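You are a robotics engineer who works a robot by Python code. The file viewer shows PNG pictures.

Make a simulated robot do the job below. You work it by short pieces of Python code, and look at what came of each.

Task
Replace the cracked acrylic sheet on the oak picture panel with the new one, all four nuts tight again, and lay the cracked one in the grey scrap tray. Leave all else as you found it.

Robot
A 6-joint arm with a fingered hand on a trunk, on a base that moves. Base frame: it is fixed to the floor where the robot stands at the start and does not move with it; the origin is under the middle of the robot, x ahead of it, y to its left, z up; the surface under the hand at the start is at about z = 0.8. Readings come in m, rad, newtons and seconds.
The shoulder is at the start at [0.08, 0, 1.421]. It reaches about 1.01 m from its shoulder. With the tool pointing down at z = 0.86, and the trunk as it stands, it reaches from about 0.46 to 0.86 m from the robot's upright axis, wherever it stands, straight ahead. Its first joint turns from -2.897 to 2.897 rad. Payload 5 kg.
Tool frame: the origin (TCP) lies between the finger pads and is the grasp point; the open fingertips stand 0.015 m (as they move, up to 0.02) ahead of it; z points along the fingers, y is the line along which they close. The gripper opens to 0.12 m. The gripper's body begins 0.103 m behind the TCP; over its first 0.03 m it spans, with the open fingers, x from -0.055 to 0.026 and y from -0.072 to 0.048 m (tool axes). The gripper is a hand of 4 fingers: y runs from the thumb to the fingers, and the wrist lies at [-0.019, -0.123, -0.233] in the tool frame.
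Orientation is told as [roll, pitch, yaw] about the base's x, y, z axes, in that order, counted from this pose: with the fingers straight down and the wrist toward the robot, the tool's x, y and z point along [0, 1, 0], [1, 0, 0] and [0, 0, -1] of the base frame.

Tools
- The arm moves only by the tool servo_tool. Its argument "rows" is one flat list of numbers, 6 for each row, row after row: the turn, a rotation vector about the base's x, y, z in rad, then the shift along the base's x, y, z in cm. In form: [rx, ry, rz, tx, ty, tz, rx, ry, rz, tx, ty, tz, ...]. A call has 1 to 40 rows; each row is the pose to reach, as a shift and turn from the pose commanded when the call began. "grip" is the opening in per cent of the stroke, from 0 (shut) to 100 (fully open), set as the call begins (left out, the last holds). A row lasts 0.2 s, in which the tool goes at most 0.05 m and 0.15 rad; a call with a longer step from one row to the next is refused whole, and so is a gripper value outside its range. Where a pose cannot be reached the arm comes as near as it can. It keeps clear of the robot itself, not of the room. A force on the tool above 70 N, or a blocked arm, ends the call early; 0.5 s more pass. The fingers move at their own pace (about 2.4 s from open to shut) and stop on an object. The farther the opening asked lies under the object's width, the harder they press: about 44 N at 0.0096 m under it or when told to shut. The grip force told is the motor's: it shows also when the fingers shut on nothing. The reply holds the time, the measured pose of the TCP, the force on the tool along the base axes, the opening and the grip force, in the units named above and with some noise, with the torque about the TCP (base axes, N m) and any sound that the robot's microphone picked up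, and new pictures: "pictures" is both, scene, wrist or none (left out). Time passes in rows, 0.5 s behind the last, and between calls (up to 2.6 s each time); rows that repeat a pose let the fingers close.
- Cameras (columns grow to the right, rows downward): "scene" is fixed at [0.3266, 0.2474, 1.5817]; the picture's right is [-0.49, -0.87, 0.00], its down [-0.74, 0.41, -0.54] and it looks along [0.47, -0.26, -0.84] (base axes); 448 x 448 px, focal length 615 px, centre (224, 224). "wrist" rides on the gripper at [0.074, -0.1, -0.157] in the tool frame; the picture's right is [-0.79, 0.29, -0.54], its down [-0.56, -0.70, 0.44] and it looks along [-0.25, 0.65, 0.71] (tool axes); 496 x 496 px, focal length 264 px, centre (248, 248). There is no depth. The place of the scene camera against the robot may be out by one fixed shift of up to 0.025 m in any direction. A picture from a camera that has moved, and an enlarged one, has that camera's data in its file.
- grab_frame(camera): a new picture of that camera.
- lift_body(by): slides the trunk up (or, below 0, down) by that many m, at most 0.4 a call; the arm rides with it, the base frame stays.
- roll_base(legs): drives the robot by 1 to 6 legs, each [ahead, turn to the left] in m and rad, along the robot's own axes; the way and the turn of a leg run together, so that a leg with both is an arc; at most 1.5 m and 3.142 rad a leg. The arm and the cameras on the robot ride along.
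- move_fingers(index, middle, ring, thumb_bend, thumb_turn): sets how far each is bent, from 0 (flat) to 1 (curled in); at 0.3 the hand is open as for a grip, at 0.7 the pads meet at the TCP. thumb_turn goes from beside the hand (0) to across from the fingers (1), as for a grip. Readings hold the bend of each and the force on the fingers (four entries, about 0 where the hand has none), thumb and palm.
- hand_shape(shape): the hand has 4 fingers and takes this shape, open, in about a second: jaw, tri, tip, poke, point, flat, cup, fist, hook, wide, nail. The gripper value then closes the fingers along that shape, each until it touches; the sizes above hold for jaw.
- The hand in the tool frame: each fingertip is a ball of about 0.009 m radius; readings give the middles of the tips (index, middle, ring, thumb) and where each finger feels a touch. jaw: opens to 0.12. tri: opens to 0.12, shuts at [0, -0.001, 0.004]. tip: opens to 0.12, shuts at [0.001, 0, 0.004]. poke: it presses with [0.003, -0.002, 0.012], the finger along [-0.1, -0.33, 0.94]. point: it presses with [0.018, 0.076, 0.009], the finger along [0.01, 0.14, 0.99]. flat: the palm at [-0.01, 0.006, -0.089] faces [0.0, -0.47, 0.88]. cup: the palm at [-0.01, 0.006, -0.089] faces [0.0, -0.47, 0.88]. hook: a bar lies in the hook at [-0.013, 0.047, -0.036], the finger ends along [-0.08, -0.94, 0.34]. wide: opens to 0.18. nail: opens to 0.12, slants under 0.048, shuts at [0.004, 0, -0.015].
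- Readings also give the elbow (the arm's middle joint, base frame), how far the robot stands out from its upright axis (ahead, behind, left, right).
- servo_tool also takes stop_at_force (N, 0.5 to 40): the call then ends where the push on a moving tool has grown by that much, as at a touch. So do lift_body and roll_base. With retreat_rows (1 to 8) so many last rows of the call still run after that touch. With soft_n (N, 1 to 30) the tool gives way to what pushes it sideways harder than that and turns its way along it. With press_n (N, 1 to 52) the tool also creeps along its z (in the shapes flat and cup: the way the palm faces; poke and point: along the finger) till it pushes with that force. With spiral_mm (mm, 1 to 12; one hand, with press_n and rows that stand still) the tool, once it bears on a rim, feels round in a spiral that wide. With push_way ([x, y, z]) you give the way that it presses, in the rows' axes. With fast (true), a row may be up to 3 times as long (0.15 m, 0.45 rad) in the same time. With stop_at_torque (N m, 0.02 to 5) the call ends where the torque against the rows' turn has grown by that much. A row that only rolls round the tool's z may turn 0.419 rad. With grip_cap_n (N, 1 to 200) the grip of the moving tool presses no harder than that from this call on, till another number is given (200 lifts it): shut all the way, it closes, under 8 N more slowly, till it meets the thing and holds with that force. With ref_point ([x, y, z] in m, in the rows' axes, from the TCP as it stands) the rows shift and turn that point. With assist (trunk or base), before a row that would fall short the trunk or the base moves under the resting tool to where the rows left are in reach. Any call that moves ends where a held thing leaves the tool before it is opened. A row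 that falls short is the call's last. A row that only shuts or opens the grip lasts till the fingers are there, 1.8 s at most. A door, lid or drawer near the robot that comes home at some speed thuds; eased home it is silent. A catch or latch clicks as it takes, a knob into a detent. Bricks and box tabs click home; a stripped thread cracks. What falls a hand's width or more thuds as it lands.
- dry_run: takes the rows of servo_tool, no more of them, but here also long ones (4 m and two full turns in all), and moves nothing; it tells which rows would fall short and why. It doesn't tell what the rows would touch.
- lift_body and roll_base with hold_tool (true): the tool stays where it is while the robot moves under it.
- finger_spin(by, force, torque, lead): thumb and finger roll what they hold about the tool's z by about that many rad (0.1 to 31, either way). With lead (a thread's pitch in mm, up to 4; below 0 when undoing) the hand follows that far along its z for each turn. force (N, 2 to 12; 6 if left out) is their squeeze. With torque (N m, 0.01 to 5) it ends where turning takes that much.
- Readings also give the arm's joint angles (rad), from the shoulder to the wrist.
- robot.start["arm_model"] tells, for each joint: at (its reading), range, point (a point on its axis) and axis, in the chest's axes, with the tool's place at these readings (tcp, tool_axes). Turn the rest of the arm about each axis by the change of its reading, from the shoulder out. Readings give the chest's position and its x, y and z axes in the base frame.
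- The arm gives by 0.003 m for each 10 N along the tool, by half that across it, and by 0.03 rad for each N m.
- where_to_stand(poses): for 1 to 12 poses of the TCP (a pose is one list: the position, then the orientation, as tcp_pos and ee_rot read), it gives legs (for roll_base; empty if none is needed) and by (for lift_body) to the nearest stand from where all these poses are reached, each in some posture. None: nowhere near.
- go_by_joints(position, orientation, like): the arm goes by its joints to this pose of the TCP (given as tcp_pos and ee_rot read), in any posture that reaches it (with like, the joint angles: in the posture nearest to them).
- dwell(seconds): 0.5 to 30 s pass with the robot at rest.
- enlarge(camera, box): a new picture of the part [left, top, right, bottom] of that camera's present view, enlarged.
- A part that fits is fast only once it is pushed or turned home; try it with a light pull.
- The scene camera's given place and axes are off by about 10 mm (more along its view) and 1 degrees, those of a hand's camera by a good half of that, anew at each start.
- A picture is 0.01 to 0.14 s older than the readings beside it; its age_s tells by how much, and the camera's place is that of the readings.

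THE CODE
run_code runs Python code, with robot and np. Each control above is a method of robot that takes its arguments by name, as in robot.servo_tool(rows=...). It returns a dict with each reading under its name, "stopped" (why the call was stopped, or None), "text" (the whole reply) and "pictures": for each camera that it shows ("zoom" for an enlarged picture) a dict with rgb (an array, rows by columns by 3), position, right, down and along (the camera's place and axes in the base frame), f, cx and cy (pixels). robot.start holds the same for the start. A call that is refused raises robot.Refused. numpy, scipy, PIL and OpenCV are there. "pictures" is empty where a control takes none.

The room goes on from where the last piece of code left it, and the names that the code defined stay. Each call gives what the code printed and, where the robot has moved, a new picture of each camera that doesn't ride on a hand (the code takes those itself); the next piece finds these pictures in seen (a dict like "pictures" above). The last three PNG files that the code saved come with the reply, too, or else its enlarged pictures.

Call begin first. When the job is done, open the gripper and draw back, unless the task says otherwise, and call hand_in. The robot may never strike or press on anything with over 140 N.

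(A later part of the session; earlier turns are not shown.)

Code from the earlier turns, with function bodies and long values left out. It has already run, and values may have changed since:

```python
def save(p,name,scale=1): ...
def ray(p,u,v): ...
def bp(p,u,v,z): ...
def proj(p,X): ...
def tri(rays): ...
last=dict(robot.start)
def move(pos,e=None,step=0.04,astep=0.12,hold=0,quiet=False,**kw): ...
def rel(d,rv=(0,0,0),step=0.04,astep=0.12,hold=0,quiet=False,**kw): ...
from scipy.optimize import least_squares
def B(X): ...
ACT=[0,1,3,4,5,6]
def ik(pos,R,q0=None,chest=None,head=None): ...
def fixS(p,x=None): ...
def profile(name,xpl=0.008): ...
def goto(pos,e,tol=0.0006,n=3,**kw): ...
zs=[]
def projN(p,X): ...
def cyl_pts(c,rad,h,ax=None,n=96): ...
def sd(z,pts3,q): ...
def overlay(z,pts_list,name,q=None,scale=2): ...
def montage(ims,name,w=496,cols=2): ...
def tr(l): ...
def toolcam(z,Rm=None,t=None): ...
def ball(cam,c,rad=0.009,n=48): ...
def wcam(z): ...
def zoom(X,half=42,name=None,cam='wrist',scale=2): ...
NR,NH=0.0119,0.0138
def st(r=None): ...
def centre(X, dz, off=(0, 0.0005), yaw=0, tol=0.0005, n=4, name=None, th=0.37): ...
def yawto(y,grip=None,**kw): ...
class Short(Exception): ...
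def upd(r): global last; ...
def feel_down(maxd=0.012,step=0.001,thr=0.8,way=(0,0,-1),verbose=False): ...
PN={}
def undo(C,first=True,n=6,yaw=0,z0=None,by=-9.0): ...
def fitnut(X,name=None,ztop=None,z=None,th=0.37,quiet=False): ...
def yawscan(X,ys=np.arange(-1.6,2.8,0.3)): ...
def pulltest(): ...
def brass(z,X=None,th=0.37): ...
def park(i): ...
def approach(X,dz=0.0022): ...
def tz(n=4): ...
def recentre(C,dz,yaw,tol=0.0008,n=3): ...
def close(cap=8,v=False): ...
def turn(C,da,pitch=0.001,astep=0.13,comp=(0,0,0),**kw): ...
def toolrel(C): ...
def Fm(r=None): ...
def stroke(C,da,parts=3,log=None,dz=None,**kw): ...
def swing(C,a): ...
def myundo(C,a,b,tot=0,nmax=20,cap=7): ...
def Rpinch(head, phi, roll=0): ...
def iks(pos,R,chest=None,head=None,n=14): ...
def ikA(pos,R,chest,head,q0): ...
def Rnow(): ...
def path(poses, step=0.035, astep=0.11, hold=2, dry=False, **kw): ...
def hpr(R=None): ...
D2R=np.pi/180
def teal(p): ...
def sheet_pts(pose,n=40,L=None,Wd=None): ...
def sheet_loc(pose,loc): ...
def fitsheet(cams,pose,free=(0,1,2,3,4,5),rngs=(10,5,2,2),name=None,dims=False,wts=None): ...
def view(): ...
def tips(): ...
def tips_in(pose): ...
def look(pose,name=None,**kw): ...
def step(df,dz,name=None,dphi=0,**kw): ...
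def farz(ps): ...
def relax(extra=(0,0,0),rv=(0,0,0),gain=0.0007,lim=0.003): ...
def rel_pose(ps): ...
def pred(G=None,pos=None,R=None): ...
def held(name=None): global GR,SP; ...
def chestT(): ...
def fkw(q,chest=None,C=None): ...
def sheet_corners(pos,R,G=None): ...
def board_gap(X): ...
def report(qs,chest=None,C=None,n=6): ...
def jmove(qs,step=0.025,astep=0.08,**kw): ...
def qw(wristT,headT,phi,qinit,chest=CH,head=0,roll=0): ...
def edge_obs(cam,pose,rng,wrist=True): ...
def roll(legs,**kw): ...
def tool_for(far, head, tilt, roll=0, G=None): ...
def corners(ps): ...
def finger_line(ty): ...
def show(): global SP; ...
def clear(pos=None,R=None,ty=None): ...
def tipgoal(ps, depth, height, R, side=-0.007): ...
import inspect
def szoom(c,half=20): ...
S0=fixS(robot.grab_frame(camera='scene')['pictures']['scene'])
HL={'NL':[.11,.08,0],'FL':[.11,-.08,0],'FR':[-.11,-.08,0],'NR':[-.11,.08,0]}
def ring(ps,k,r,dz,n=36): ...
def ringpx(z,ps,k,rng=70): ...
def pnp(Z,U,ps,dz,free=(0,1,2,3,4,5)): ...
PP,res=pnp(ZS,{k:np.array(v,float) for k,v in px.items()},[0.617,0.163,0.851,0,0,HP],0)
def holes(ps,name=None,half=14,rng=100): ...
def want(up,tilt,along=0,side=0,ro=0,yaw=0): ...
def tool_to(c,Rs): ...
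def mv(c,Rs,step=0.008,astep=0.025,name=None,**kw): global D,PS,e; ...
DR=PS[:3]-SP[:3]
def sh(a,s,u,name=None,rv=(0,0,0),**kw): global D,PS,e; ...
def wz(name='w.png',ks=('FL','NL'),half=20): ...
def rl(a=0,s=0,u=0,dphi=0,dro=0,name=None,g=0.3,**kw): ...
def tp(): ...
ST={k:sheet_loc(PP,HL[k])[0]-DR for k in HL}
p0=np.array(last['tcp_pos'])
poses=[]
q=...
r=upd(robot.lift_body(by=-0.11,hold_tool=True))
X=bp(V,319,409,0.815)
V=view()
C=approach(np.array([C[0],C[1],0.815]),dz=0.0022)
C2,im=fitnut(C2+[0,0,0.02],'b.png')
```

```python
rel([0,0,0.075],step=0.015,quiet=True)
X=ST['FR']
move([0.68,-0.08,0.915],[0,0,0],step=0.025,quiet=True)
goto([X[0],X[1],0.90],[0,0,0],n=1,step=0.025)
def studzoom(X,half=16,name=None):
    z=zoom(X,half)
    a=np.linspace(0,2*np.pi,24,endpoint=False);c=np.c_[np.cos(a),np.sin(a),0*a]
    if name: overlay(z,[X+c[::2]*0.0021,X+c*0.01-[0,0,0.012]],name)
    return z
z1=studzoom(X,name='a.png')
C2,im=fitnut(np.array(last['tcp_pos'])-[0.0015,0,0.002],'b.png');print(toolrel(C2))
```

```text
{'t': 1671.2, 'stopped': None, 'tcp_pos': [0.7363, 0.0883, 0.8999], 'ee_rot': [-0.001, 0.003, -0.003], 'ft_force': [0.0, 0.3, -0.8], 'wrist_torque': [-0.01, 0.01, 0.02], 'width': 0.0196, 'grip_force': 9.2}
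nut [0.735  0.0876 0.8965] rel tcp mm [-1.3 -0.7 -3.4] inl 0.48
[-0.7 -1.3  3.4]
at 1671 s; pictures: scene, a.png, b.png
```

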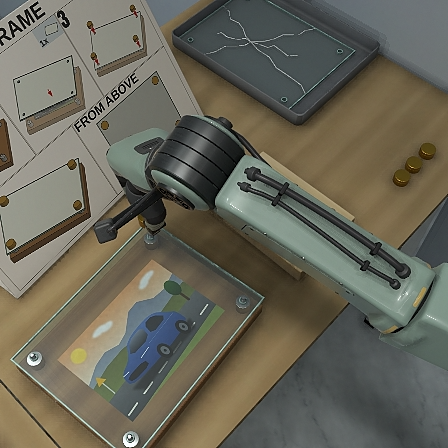

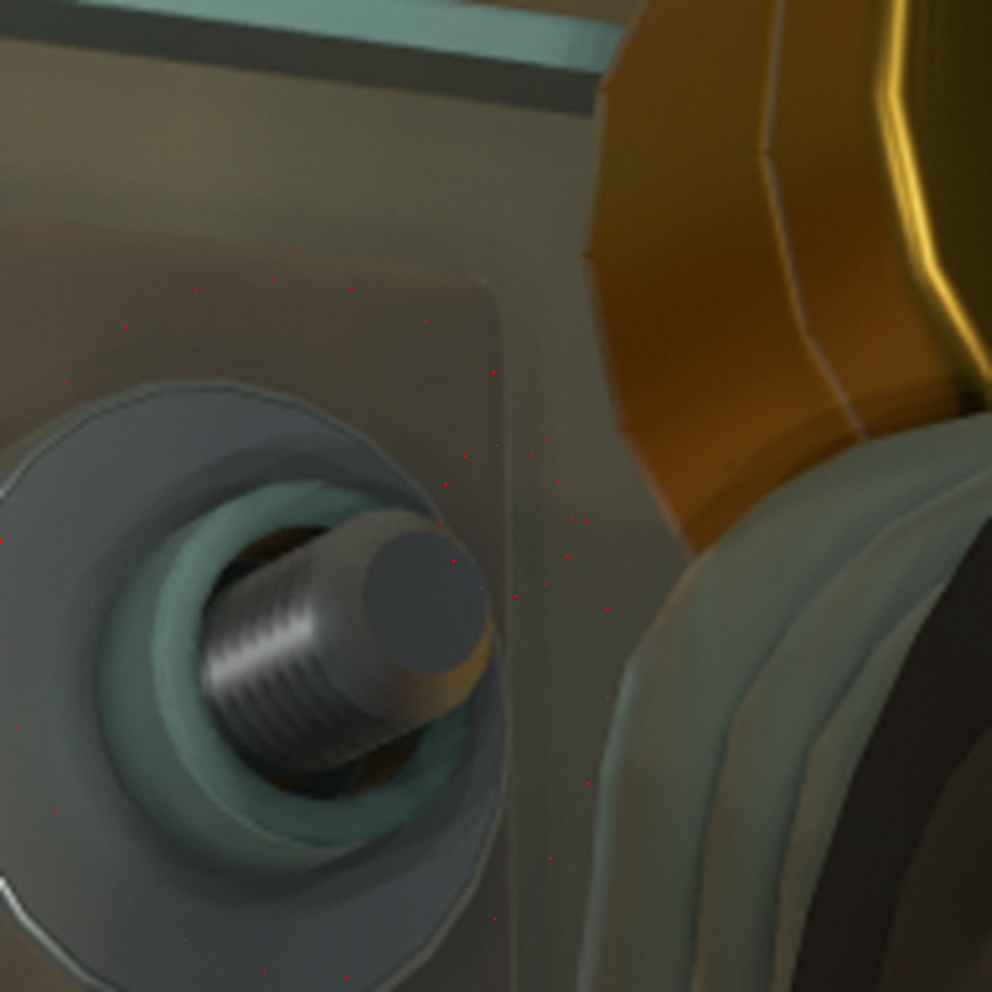

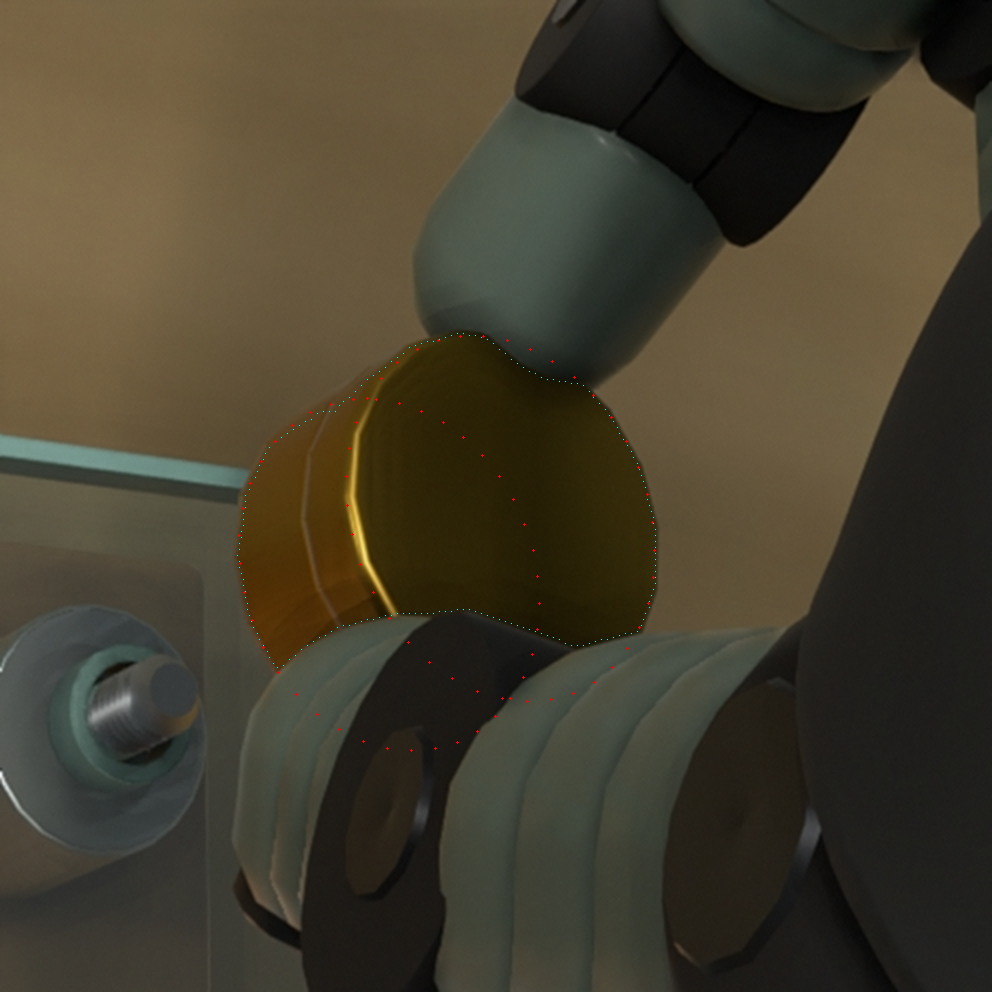

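```python
r1=ray(z1,423/2,602/2);print(bp(z1,423/2,602/2,0.856))
Xe=bp(z1,423/2,602/2,0.856)
yawto(1.45);st()
z2=studzoom(Xe,name='a.png')
C2,im=fitnut(np.array(last['tcp_pos'])-[0,0.0015,0.003],'b.png');print(toolrel(C2))
zs_=szoom(proj(S0,ST['FR']+DR+[0,0,0.02]),30);save(zs_,'s.png',2)
```

```text
[0.7321 0.0893 0.856 ]
t 1674.4 tcp [0.7341, 0.0889, 0.9002] [0.0, 0.0, 1.452] F [-0.04, -0.08, -0.88] T [0.01, -0.02, 0.04] w 0.0196 g 8.6 ff [8.1, 0.1, 0.0, 0.0, 8.2, 0.1] tips [0.0007, 0.018, 0.0052] [0.0003, -0.0202, 0.0024] stopped None
    touch : [[0.0003, 0.0116, 0.0052], None, None, [-0.0004, -0.013, 0.0044]]
    stops so far : 2
nut [0.7346 0.0874 0.8969] rel tcp mm [ 0.5 -1.5 -3.3] inl 0.48
[-0.6 -1.4  3.3]
at 1674 s; pictures: scene, a.png, b.png, s.png
```

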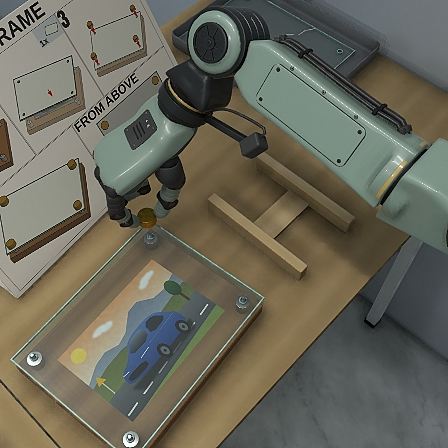

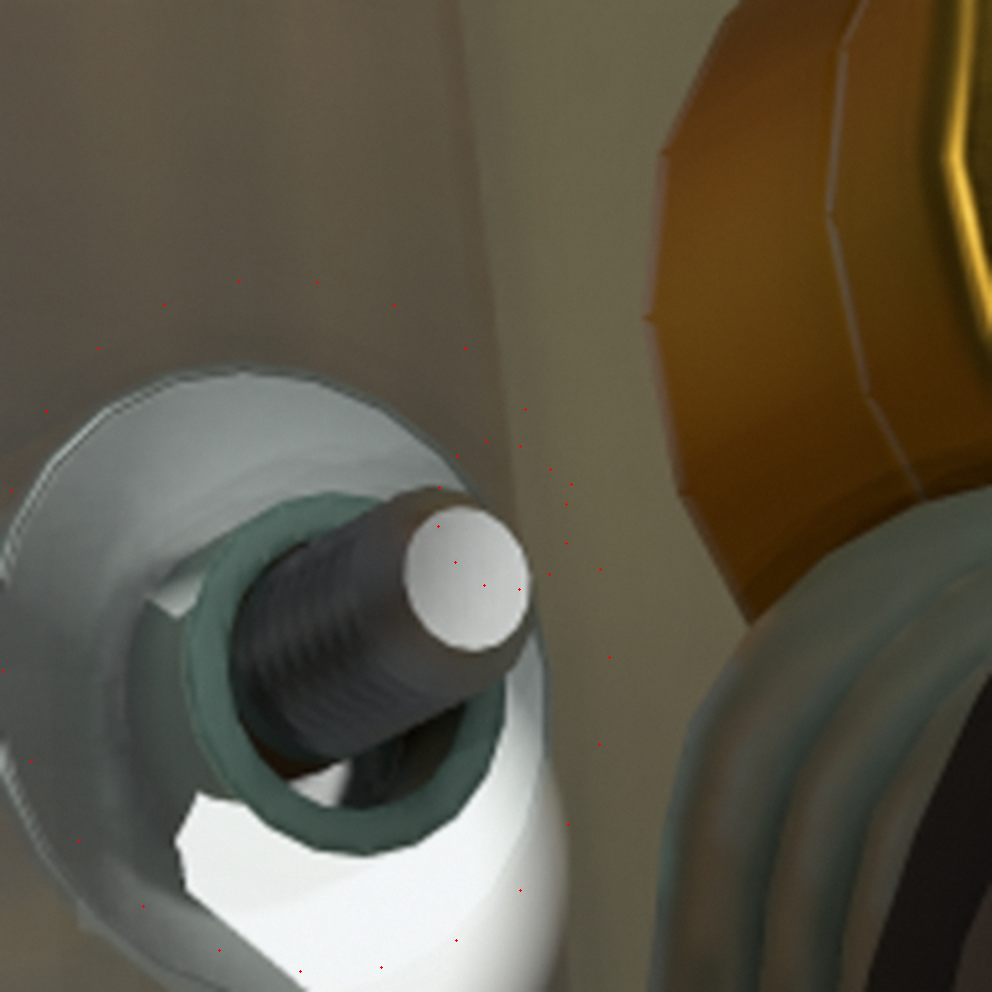

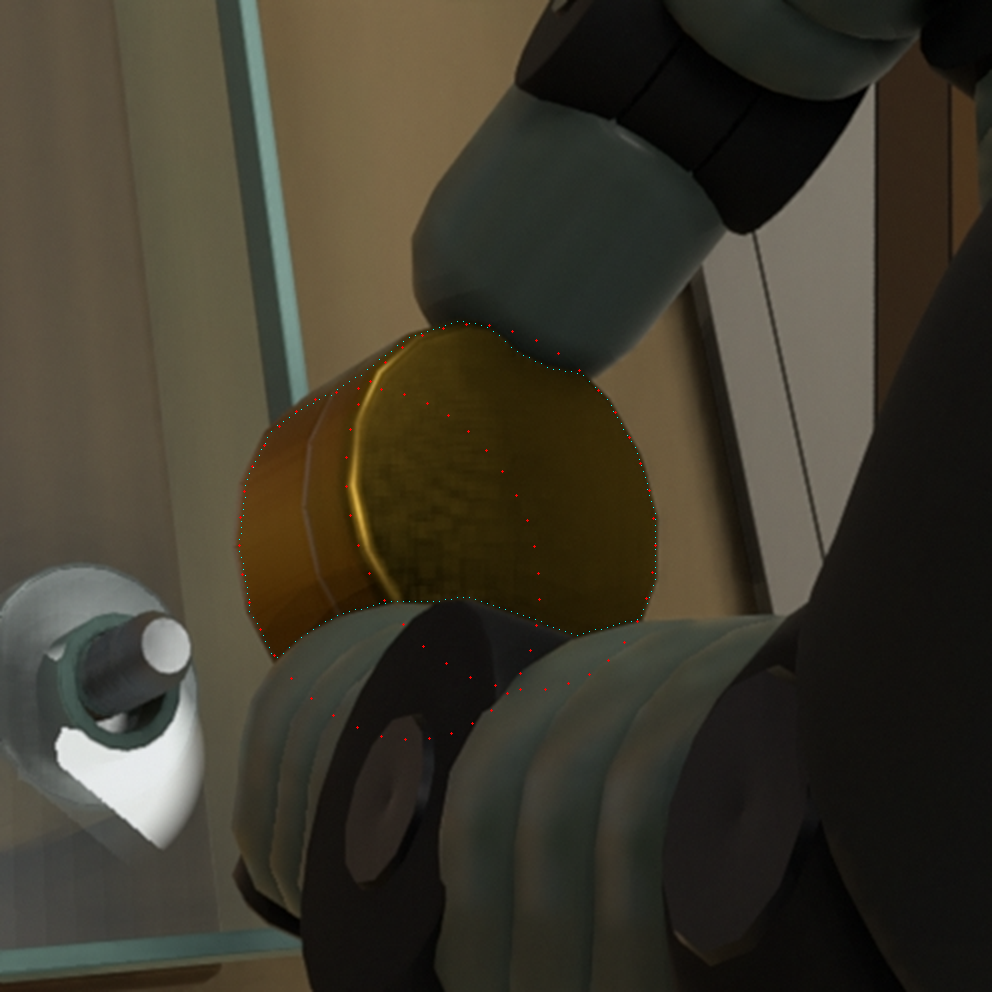

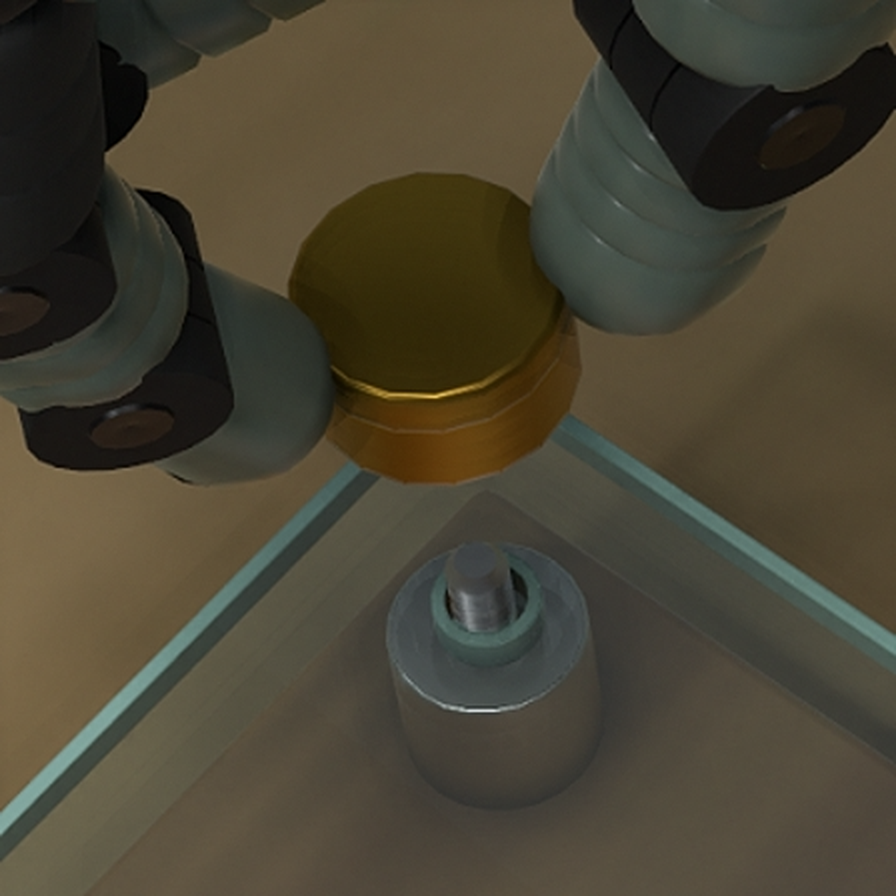

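```python
r2=ray(z2,467/2,578/2);Xs,res=tri([r1,r2]);print(Xs,res,bp(z2,467/2,578/2,Xs[2]))
SO={'FR':bp(z2,467/2,578/2,Xs[2])}
SC={k:sheet_loc(PP,HL[k])[0] for k in HL}
def nutrel(k,name=None,G=None):
    d=SC[k]-SO[k]
    G=np.array(last['tcp_pos'])+Rnow()@[-0.0003,-0.0014,0.003] if G is None else G
    Cw,imw=fitnut(G,quiet=True);iw=fitnut.inl;ow=zs[-1]['position']
    z=szoom(proj(S0,Cw+d-[0,0,0.008]),22)
    Cs,ims=fitnut(Cw+d,z=z,ztop=Cw[2]+d[2],quiet=True);i_s=fitnut.inl
    n=lambda v:v/np.linalg.norm(v)
    X,res=tri([(ow,n(Cw-ow)),(z['position']-d,n(Cs-z['position']))])
    print('nut top - stud top mm: wrist',((Cw-SO[k])*1000).round(1),'scene',((Cs-SC[k])*1000).round(1),'both',((X-SO[k])*1000).round(1),'res',round(res[0]*1000,2),'inl',round(iw,2),round(i_s,2),'toolrel',toolrel(X),'F',Fm())
    if name: montage([imw,ims],name)
    return X
X=nutrel('FR')
d=SO['FR']+[0,0,0.014+0.005]-X;rel(d,step=0.005,hold=3,quiet=True)
X=nutrel('FR','a.png')
```

```text
[0.733  0.0884 0.8534] [0.0003155648230246367, 0.00031556482302469847] [0.7326 0.0883 0.8534]
nut top - stud top mm: wrist [ 1.9 -0.9 43.5] scene [ 1.6 -0.5 43.5] both [ 2.1 -0.6 42.9] res 0.13 inl 0.49 0.63 toolrel [-0.8 -1.1  3.8] F [-0.04 -0.08 -0.88]
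nut top - stud top mm: wrist [ 1.2 -1.3 18.2] scene [ 0.7 -1.4 18.2] both [ 1.  -1.4 18.2] res 0.24 inl 0.55 0.59 toolrel [-0.2 -1.6  3.1] F [-0.16  0.24 -0.6 ]
at 1676 s; pictures: scene, a.png
```

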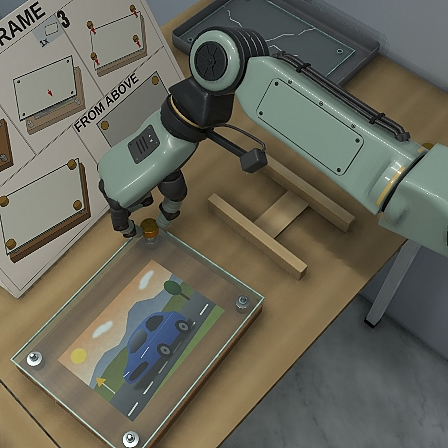

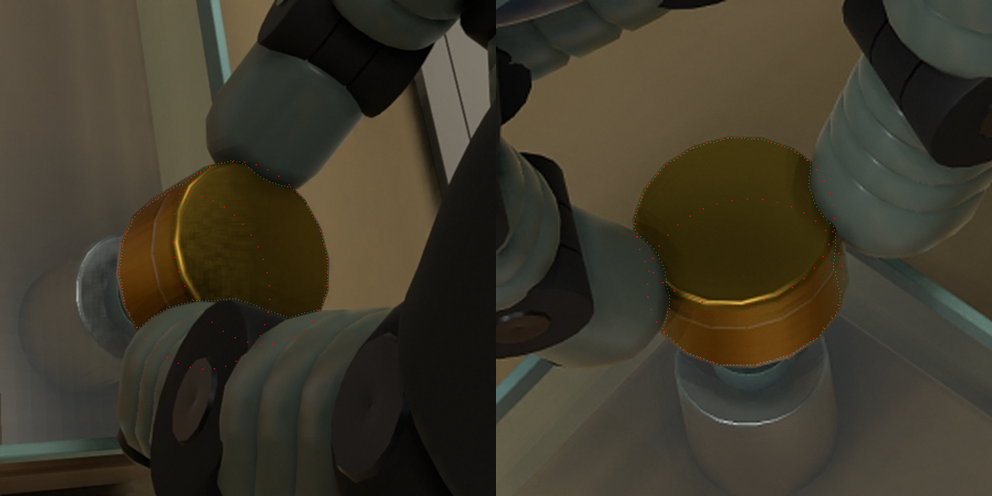

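```python
def align(k,h,tol=0.0005,n=5):
    for i in range(n):
        X=nutrel(k,'a.png');d=SO[k]+[0,0,h]-X
        if np.linalg.norm(d[:2])<tol and abs(d[2])<0.0012: break
        assert np.linalg.norm(d)<0.04
        if np.linalg.norm(d)<0.004: d*=0.8
        rel(d,step=0.004,hold=3,quiet=True)
    return X
def sink(k,thr=1.2,n=9):
    for i in range(n):
        f=Fm();c=np.r_[np.clip(0.0003*f[:2]*(abs(f[:2])>0.6),-0.0005,0.0005),-0.001]
        rel(c,hold=4,quiet=True);X=nutrel(k,'a.png')
        if Fm()[2]>thr-0.55 or X[2]-SO[k][2]<0.008: break
    return X
X=align('FR',0.0165)
X=sink('FR')
```

```text
nut top - stud top mm: wrist [ 1.3 -1.2 18.1] scene [ 0.8 -1.4 18.1] both [ 1.  -1.4 18.2] res 0.24 inl 0.55 0.59 toolrel [-0.3 -1.6  3.2] F [-0.16  0.24 -0.6 ]
nut top - stud top mm: wrist [ 1.   0.  16.7] scene [ 0.5  0.  16.7] both [ 0.8 -0.  16.6] res 0.24 inl 0.55 0.59 toolrel [-0.3 -1.5  3.3] F [-0.03 -0.04 -0.57]
nut top - stud top mm: wrist [-1.  -0.3 17.1] scene [-0.9  0.2 17.1] both [-0.6  0.  16.5] res 0.05 inl 0.56 0.56 toolrel [-0.9 -1.   3.9] F [-0.09 -0.08 -0.36]
nut top - stud top mm: wrist [-1.  -0.2 17.2] scene [-0.8  0.4 17.2] both [-0.4  0.3 16.3] res 0.09 inl 0.55 0.57 toolrel [-1.1 -0.8  4.1] F [ 0.24  0.01 -0.45]
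nut top - stud top mm: wrist [-0.  -0.8 17.7] scene [-0.5  0.2 17.7] both [ 0.6 -0.1 16.3] res 0.14 inl 0.56 0.6 toolrel [-1.  -0.6  4.6] F [ 0.27 -0.14 -0.72]
nut top - stud top mm: wrist [-1.   0.4 16.3] scene [-2.   0.7 16.3] both [-1.2  0.5 15.7] res 0.42 inl 0.55 0.58 toolrel [-0.4 -1.2  3.8] F [ 0.01 -0.15 -0.39]
nut top - stud top mm: wrist [-0.7 -0.4 15.1] scene [-1.   0.3 15.1] both [-0.3  0.1 14.1] res 0.07 inl 0.55 0.6 toolrel [-0.9 -0.9  4.1] F [ 0.37 -0.2  -0.42]
nut top - stud top mm: wrist [-0.6 -0.2 14.5] scene [-0.7  0.4 14.5] both [-0.2  0.2 13.7] res 0.04 inl 0.55 0.58 toolrel [-0.9 -0.9  4.1] F [-0.08 -0.05 -0.5 ]
nut top - stud top mm: wrist [-0.3  0.1 13.2] scene [-0.6  0.5 13.2] both [-0.1  0.4 12.6] res 0.12 inl 0.56 0.59 toolrel [-0.7 -1.1  3.8] F [ 0.02  0.33 -0.18]
nut top - stud top mm: wrist [-0.1 -0.7 11.9] scene [-0.7  0.6 11.9] both [ 0.6  0.2 10.1] res 0.24 inl 0.5 0.63 toolrel [-1.9 -0.7  5.1] F [ 0.26 -0.66 -0.58]
nut top - stud top mm: wrist [-0.1 -0.7 11.5] scene [-0.7  0.6 11.5] both [0.6 0.2 9.7] res 0.22 inl 0.51 0.61 toolrel [-1.8 -0.7  5. ] F [ 0.2  -0.93 -0.45]
nut top - stud top mm: wrist [-1.3 -0.4 10. ] scene [-0.5  0.2 10. ] both [-0.5  0.1  9.3] res 0.4 inl 0.56 0.66 toolrel [-1.7 -1.3  3.6] F [-0.42 -1.43 -0.4 ]
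nut top - stud top mm: wrist [-1.2 -0.3  9.8] scene [-0.4  0.2  9.8] both [-0.6  0.1  9.4] res 0.37 inl 0.56 0.66 toolrel [-1.9 -1.   3.5] F [0.84 1.02 0.06]
nut top - stud top mm: wrist [-1.3 -0.3  9.9] scene [-0.4  0.2  9.9] both [-0.6  0.1  9.4] res 0.42 inl 0.56 0.65 toolrel [-1.9 -1.1  3.1] F [-0.04  0.52  2.24]
at 1691 s; pictures: scene, a.png
```

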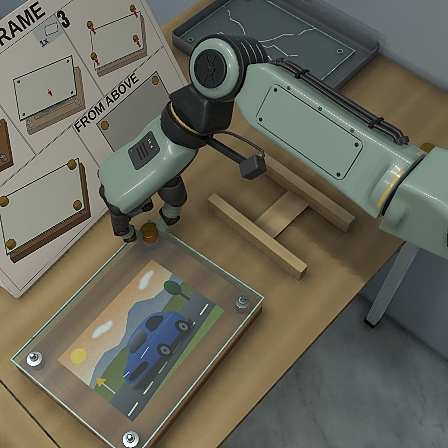

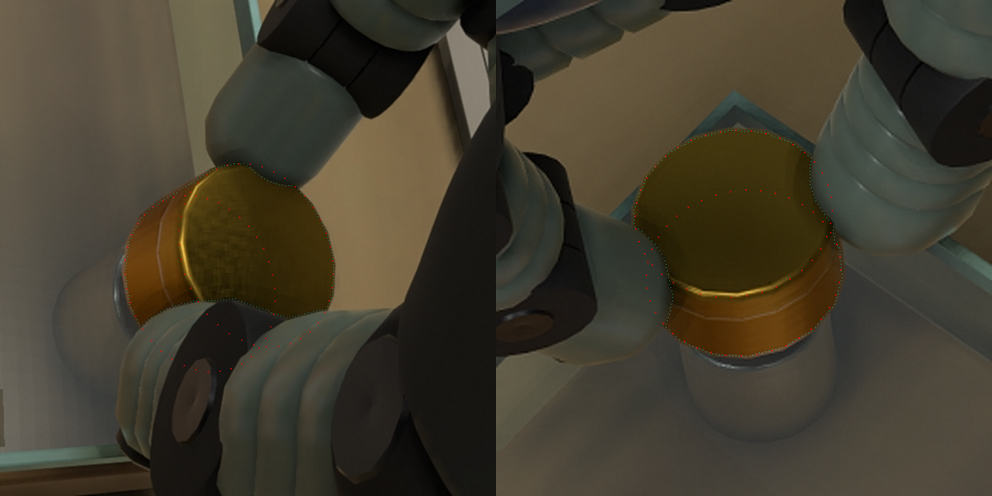

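```python
def tstroke(k,b,parts=3,push=1.0,log=None,tmax=0.09):
    a=last['ee_rot'][2];da=(b-a)/parts;C=np.r_[SO[k][:2],0];Cn=np.array(last['tcp_pos'])+Rnow()@[-0.0003,-0.0014,0.003];done=0
    for j in range(parts):
        f=Fm();c=np.r_[np.clip(0.0003*f[:2],-0.001,0.001),np.clip(0.0003*(f[2]-push),-0.0005,0.0007)]
        turn(C,da,comp=c,astep=0.12);done+=da
        C2,im=fitnut(Cn,quiet=True);tr_=toolrel(C2);tq=last['wrist_torque'][2]
        if tq>0.055: tq=tz(3)
        print('   yaw %.2f'%last['ee_rot'][2],'F',Fm().round(1).tolist(),'Tz',tq,'toolrel',tr_.tolist(),'nut',((C2-SO[k])*1000).round(1).tolist(),'w',last['width'],last['stopped'])
        if fitnut.inl>0.35 and np.linalg.norm(C2-Cn)<0.012: Cn=C2
        if last['stopped'] or abs(tr_[0])>3.2 or np.linalg.norm(Fm()[:2])>3.5 or tq>tmax: break
    im.save('a.png')
    return Cn,done,tq
Cn,done,tq=tstroke('FR',-0.9,parts=4)
print(tz())
```

```text
yaw 0.86 F [0.3, -0.5, 1.4] Tz 0.01 toolrel [-1.3, -1.7, 3.3] nut [-0.2, 1.3, 9.1] w 0.0187 None
   yaw 0.28 F [-2.1, 1.2, 0.2] Tz 0.01 toolrel [-0.5, -2.7, 3.1] nut [-0.8, 0.6, 10.9] w 0.0187 None
   yaw -0.31 F [0.1, 1.4, 1.0] Tz 0.0 toolrel [-1.1, -2.6, 3.1] nut [0.1, 0.9, 9.9] w 0.0191 None
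   yaw -0.90 F [0.4, 1.9, 1.6] Tz -0.02 toolrel [-1.3, -2.1, 3.2] nut [-0.9, 0.8, 9.2] w 0.0215 None
0.0
at 1700 s; pictures: scene, a.png
```

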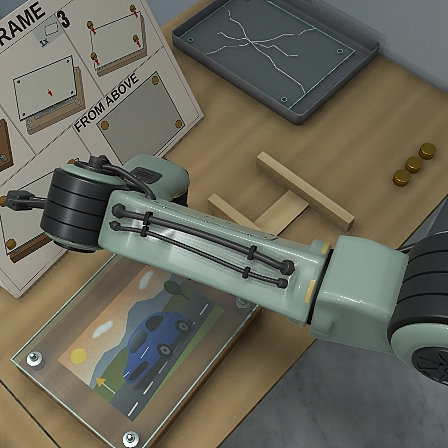

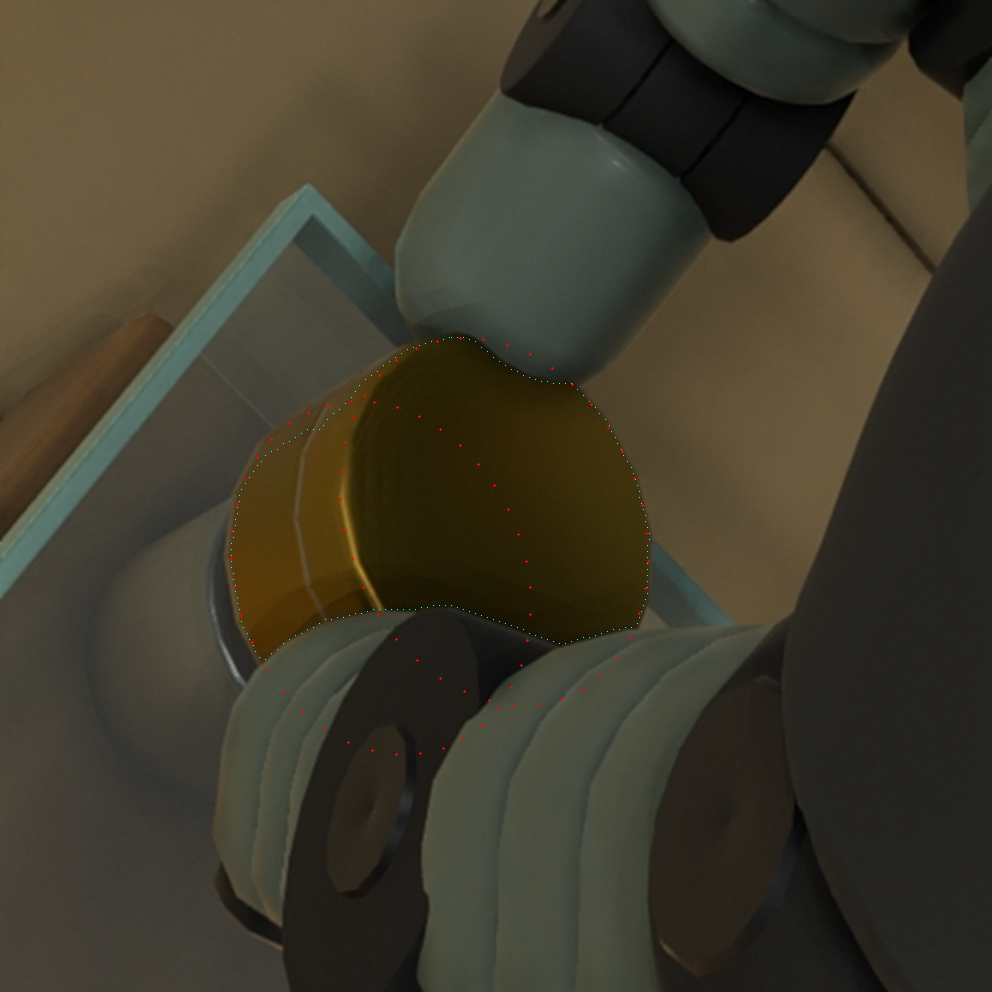

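```python
def nuth(k,name=None):
    X=SC[k]+[0,0,0.008];z=szoom(proj(S0,X-[0,0,0.007]),20);q=brass(z,X);q=q[(q.min(1)>2)&(q.max(1)<446)]
    v=X-z['position'];s_=np.cross(v,[0,0,1]);s_/=np.linalg.norm(s_)
    f=lambda x: sd(z,cyl_pts(X+s_*x[0]+[0,0,x[1]],NR,NH),q)
    x0=[0,0]
    for fs in (8,1.0): s=least_squares(f,x0,loss='cauchy',f_scale=fs,x_scale=0.001);x0=s.x
    if name: overlay(z,[cyl_pts(X+s_*x0[0]+[0,0,x0[1]],NR,NH,n=40)],name,q)
    return round(8+x0[1]*1000,2),round(x0[0]*1000,2),round(float((abs(s.fun)<1.2).mean()),2)
def cycle(k,Cn,a,b,dz,cap=8,parts=4,**kw):
    Cn=swing(Cn,a)
    Cn,im,d=recentre(Cn,dz,a)
    print(' height,side,inl',nuth(k,'s.png'),'nut',((Cn-SO[k])*1000).round(1),'left',(d*1000).round(1))
    close(cap)
    return tstroke(k,b,parts=parts,**kw)
tot=2.35
for i in range(2):
    Cn,done,tq=cycle('FR',Cn,1.5,-0.9,0.0015);tot-=done;print('tot',tot)
```

```text
height,side,inl (np.float64(8.83), np.float64(0.02), 0.67) nut [-0.4 -1.  11. ] left [-0.2 -0.3  0.7]
   yaw 0.90 F [1.6, -0.3, 0.9] Tz 0.03 toolrel [-0.4, -1.6, 1.9] nut [0.1, -0.4, 9.5] w 0.0196 None
   yaw 0.30 F [1.7, 1.3, 0.7] Tz 0.0 toolrel [0.3, -1.5, 2.0] nut [-2.0, -0.8, 9.7] w 0.0192 None
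   yaw -0.29 F [-0.5, -0.6, 0.8] Tz 0.0 toolrel [-0.1, -2.1, 2.1] nut [-0.5, 1.1, 9.6] w 0.0185 None
   yaw -0.90 F [1.6, -0.9, 2.8] Tz 0.01 toolrel [0.0, -1.6, 2.1] nut [0.2, 1.9, 8.9] w 0.0185 None
tot 4.746
 height,side,inl (np.float64(8.44), np.float64(0.03), 0.68) nut [-0.  -1.1  9.8] left [ 0. -0. -0.]
   yaw 0.90 F [-0.5, 0.6, 0.2] Tz 0.01 toolrel [-0.1, -2.3, 2.0] nut [-0.8, -0.2, 9.5] w 0.0176 None
   yaw 0.30 F [-0.6, -0.6, 2.7] Tz 0.01 toolrel [0.2, -2.8, 1.7] nut [-1.4, 0.8, 10.2] w 0.0177 None
   yaw -0.30 F [0.3, 1.2, 0.1] Tz 0.05 toolrel [0.8, -3.0, 1.4] nut [-1.3, 1.1, 10.2] w 0.019 None
   yaw -0.90 F [0.4, -0.1, 0.5] Tz 0.05 toolrel [0.1, -2.5, 2.0] nut [-0.7, 1.3, 9.7] w 0.0181 None
tot 7.146000000000001
at 1737 s; pictures: scene, s.png, a.png
```

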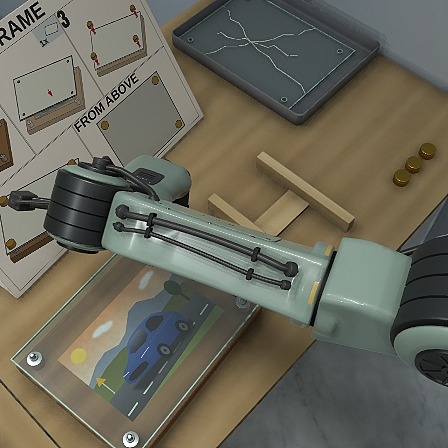

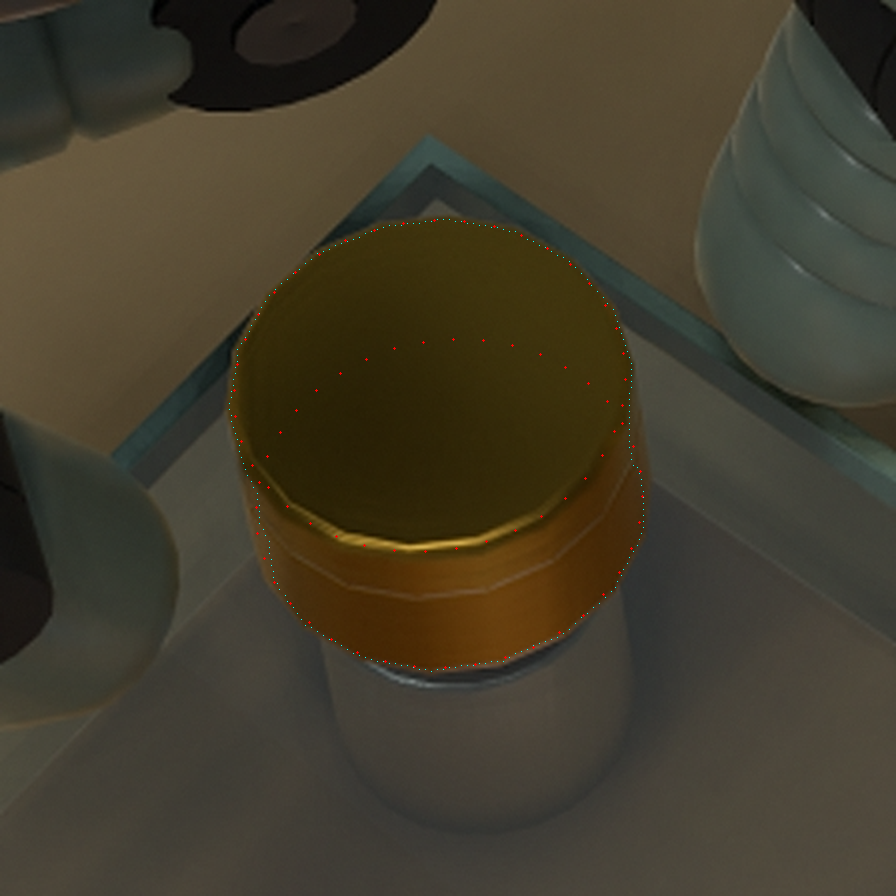

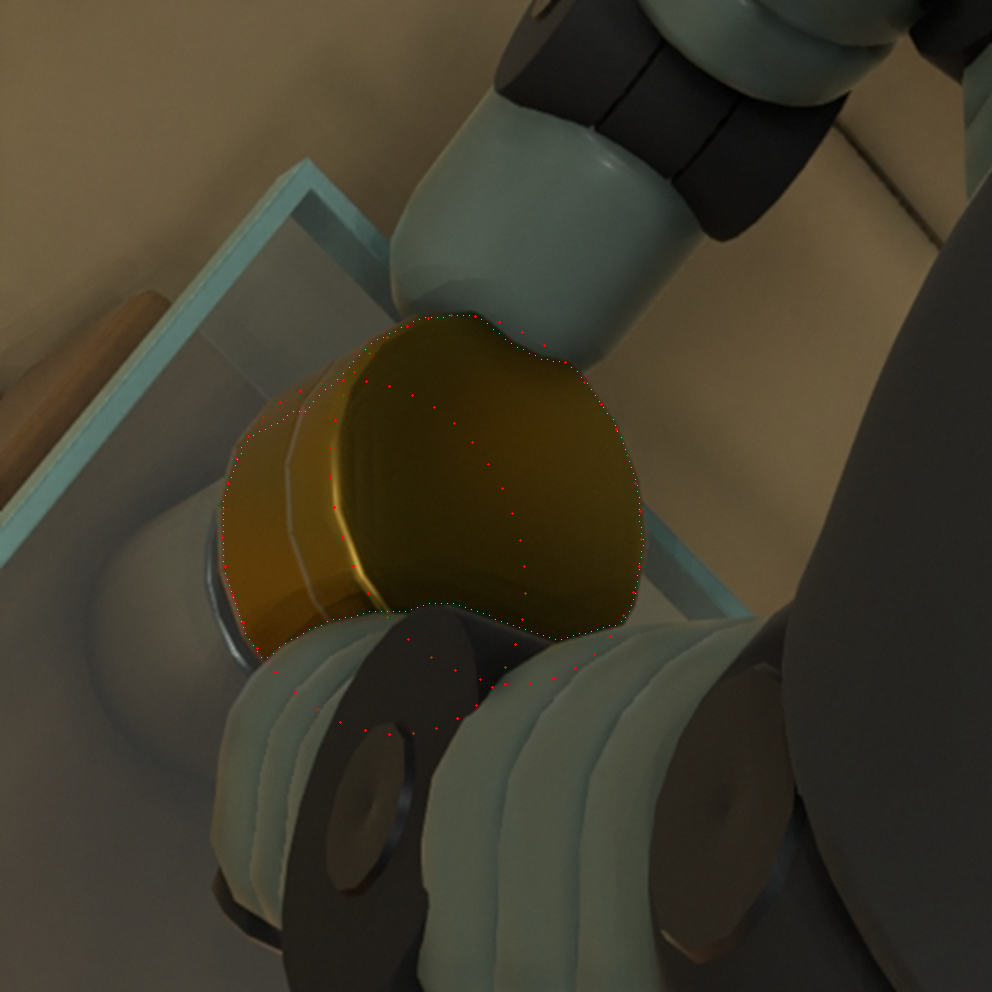

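```python
def run_down(k,Cn,a,b,tot,nmax=6,cap=8,parts=4,hs=None,tstop=0.07):
    hs=[] if hs is None else hs
    for i in range(nmax):
        Cn=swing(Cn,a)
        dz=float(np.clip(0.003-0.0007*(27-tot)/6.283,0.0015,0.003))
        Cn,im,d=recentre(Cn,dz,a)
        h=nuth(k,'s.png');hs.append(h[0])
        print(' height,side,inl',[float(x) for x in h],'nut',((Cn-SO[k])*1000).round(1),'left',(d*1000).round(1))
        close(cap)
        Cn,done,tq=tstroke(k,b,parts=parts,push=0.5,tmax=tstop);tot-=done;print('tot %.1f'%tot)
        if tq>tstop or last['stopped'] or abs(done)<1: break
    return Cn,tot,hs
Cn,tot,hs=run_down('FR',Cn,1.5,-0.9,tot,nmax=6)
```

```text
height,side,inl [8.06, 0.08, 0.71] nut [-0.5 -0.8  9.4] left [-0.4 -0.   0. ]
   yaw 0.90 F [-1.4, 0.4, 0.1] Tz 0.03 toolrel [0.8, -0.8, 1.8] nut [-0.8, -0.1, 8.9] w 0.0225 None
   yaw 0.30 F [-0.8, 0.8, -0.0] Tz 0.01 toolrel [0.7, -0.9, 1.7] nut [-0.9, 0.6, 8.6] w 0.0226 None
   yaw -0.30 F [-0.2, 1.0, 0.6] Tz -0.03 toolrel [1.1, -0.9, 1.5] nut [-0.6, 1.5, 8.9] w 0.0226 None
   yaw -0.90 F [-0.3, 0.4, 0.9] Tz 0.0 toolrel [0.9, -0.6, 1.9] nut [0.2, 1.4, 8.3] w 0.0225 None
tot 9.5
 height,side,inl [7.68, 0.1, 0.71] nut [-1.2 -0.9  9.7] left [-0.4  0.2  0.3]
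   yaw 0.90 F [-0.5, -0.1, 0.5] Tz 0.04 toolrel [0.2, -1.4, 1.6] nut [-1.1, -0.8, 8.9] w 0.0229 None
   yaw 0.30 F [0.3, -0.9, 0.5] Tz 0.04 toolrel [-0.5, -1.2, 2.4] nut [-1.1, -0.1, 8.5] w 0.0225 None
   yaw -0.30 F [-0.4, 0.1, 0.4] Tz 0.013 toolrel [0.1, -1.5, 1.9] nut [-1.0, 0.5, 8.6] w 0.0224 None
   yaw -0.90 F [0.5, -0.0, 1.1] Tz 0.05 toolrel [0.5, -1.3, 2.3] nut [0.3, 0.9, 8.0] w 0.0224 None
tot 11.9
 height,side,inl [7.33, 0.08, 0.69] nut [-0.7 -1.2  8.9] left [-0.3 -0.6  0.5]
   yaw 0.90 F [2.3, 1.4, 0.0] Tz -0.01 toolrel [-0.5, -1.0, 2.0] nut [-0.2, -1.1, 9.7] w 0.0205 None
   yaw 0.30 F [1.6, -1.9, 1.8] Tz 0.02 toolrel [-0.5, -1.6, 2.1] nut [-0.7, -0.3, 8.4] w 0.0202 None
   yaw -0.30 F [0.1, 0.1, 1.0] Tz 0.037 toolrel [-0.0, -2.1, 1.9] nut [-1.1, 0.5, 8.8] w 0.021 None
   yaw -0.90 F [-0.1, -0.6, 0.5] Tz -0.02 toolrel [-0.1, -1.9, 2.5] nut [-0.1, 2.3, 7.3] w 0.021 None
tot 14.3
 height,side,inl [6.96, 0.09, 0.7] nut [-2.2 -1.   7.8] left [-0.5 -0.5  0.2]
   yaw 0.90 F [0.0, -0.1, 0.7] Tz 0.01 toolrel [-0.2, -1.5, 1.7] nut [-0.8, -1.0, 8.4] w 0.0184 None
   yaw 0.30 F [-1.0, -1.0, 0.8] Tz 0.01 toolrel [-0.1, -1.7, 1.7] nut [-1.0, 0.9, 8.4] w 0.0198 None
   yaw -0.30 F [-0.3, -0.3, 0.5] Tz 0.03 toolrel [0.3, -1.6, 1.7] nut [-0.6, 1.0, 8.1] w 0.0201 None
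   yaw -0.90 F [0.0, 0.1, 1.4] Tz 0.01 toolrel [-0.2, -1.7, 1.5] nut [0.1, 1.0, 7.7] w 0.0211 None
tot 16.7
 height,side,inl [6.58, 0.12, 0.71] nut [-0.6 -1.7  8.3] left [-0.6 -0.5  0.1]
   yaw 0.90 F [1.5, 3.1, -0.0] Tz 0.04 toolrel [0.6, -1.9, 2.1] nut [-0.5, 0.2, 8.1] w 0.0194 None
   yaw 0.30 F [-0.1, -0.0, 0.2] Tz 0.05 toolrel [0.6, -2.7, 1.9] nut [-1.7, 0.3, 7.7] w 0.0212 None
   yaw -0.30 F [-0.5, -1.2, 0.2] Tz 0.03 toolrel [0.6, -2.4, 2.3] nut [-0.1, 0.4, 8.3] w 0.0191 None
   yaw -0.90 F [-0.2, -0.1, 0.8] Tz -0.01 toolrel [0.9, -2.4, 2.5] nut [-0.3, 0.2, 6.9] w 0.019 None
tot 19.1
 height,side,inl [6.21, 0.14, 0.7] nut [-1.1 -1.6  7.5] left [-0.1 -0.1  0. ]
   yaw 0.90 F [-0.7, -0.2, 0.4] Tz -0.02 toolrel [0.3, -0.3, 2.5] nut [-1.5, -0.7, 7.0] w 0.0241 None
   yaw 0.30 F [-0.7, -0.5, -0.1] Tz 0.02 toolrel [0.1, -0.2, 3.0] nut [-1.2, -0.6, 6.8] w 0.0237 None
   yaw -0.30 F [-0.1, -0.5, 0.6] Tz 0.02 toolrel [-0.1, 0.1, 3.0] nut [-0.6, 0.4, 6.0] w 0.0232 None
   yaw -0.90 F [0.1, -0.1, 1.1] Tz 0.04 toolrel [0.8, 0.4, 3.4] nut [-0.1, 0.4, 5.4] w 0.0236 None
tot 21.5
at 1849 s; pictures: scene, s.png, a.png
```

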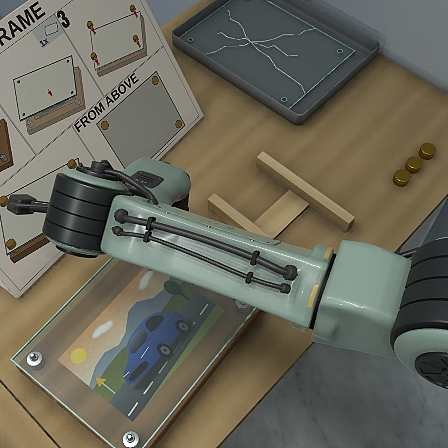

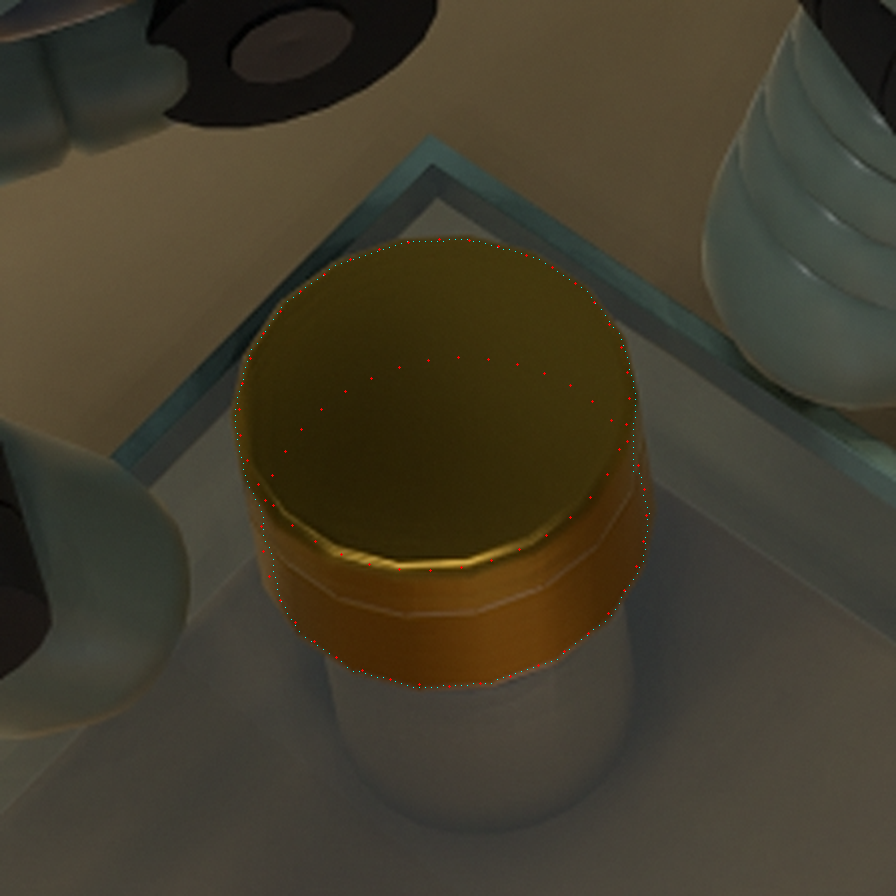

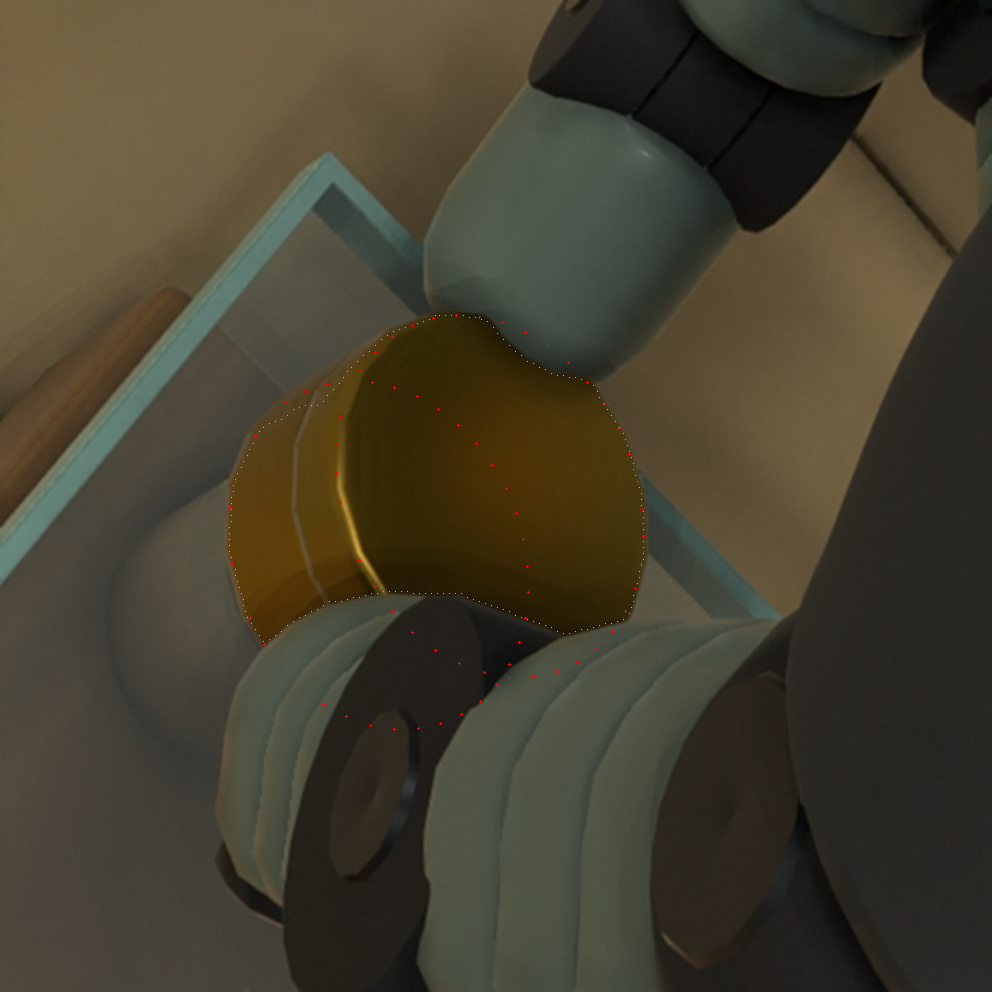

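```python
Cn,tot,hs=run_down('FR',Cn,1.5,-0.9,tot,nmax=4,parts=6,hs=hs,tstop=0.075)
```

```text
height,side,inl [5.83, 0.13, 0.72] nut [-0.3 -1.7  7.5] left [ 0.4 -0.3  1. ]
   yaw 1.10 F [-0.2, 0.2, -0.0] Tz 0.03 toolrel [-0.3, -0.9, 2.5] nut [-0.5, 0.1, 7.1] w 0.0196 None
   yaw 0.70 F [-0.4, 0.7, 0.2] Tz 0.03 toolrel [-0.1, -0.9, 2.6] nut [-0.6, 0.3, 6.8] w 0.0194 None
   yaw 0.30 F [-1.2, 0.8, 0.0] Tz 0.0 toolrel [0.0, -1.1, 2.8] nut [-1.3, 0.3, 7.4] w 0.0193 None
   yaw -0.10 F [0.3, 0.5, 0.5] Tz 0.02 toolrel [-0.2, -1.1, 2.6] nut [-1.3, 0.8, 7.8] w 0.0182 None
   yaw -0.50 F [-0.4, -0.1, 0.4] Tz 0.0 toolrel [-0.3, -0.9, 2.8] nut [-0.9, 1.0, 7.4] w 0.0191 None
   yaw -0.90 F [-0.0, -0.4, 0.2] Tz 0.03 toolrel [-0.5, -0.6, 3.1] nut [-0.4, 1.0, 7.0] w 0.0191 None
tot 23.9
 height,side,inl [5.46, 0.16, 0.72] nut [-0.1 -1.   7.4] left [-0.7 -0.2 -0.1]
   yaw 1.10 F [-0.6, 0.7, -0.2] Tz 0.03 toolrel [0.5, -1.1, 3.0] nut [-0.3, -0.3, 6.8] w 0.0207 None
   yaw 0.70 F [0.1, 0.4, 0.4] Tz 0.02 toolrel [0.5, -1.0, 3.4] nut [-0.3, 0.1, 6.5] w 0.0201 None
   yaw 0.30 F [-0.2, 1.0, 0.5] Tz 0.05 toolrel [0.8, -1.1, 3.5] nut [-0.3, 0.5, 6.4] w 0.0201 None
   yaw -0.10 F [0.8, 2.2, 0.1] Tz 0.0 toolrel [1.3, -1.1, 3.5] nut [-0.2, 1.0, 6.3] w 0.0201 None
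   yaw -0.50 F [1.3, 2.6, 0.9] Tz 0.02 toolrel [1.8, -1.2, 3.5] nut [-0.3, 0.7, 5.0] w 0.02 None
   yaw -0.89 F [-1.0, 0.4, -0.1] Tz 0.073 toolrel [0.7, -1.3, 3.7] nut [1.3, 1.4, 6.4] w 0.0188 None
tot 26.3
 height,side,inl [5.2, 0.16, 0.7] nut [-0.1 -1.1  7.9] left [-0.1 -0.6 -0.3]
   yaw 1.10 F [-0.9, 4.1, 0.3] Tz 0.07 toolrel [-0.3, -2.0, 3.6] nut [-1.0, -0.6, 5.9] w 0.0186 None
tot 26.7
at 1906 s; pictures: scene, s.png, a.png
```

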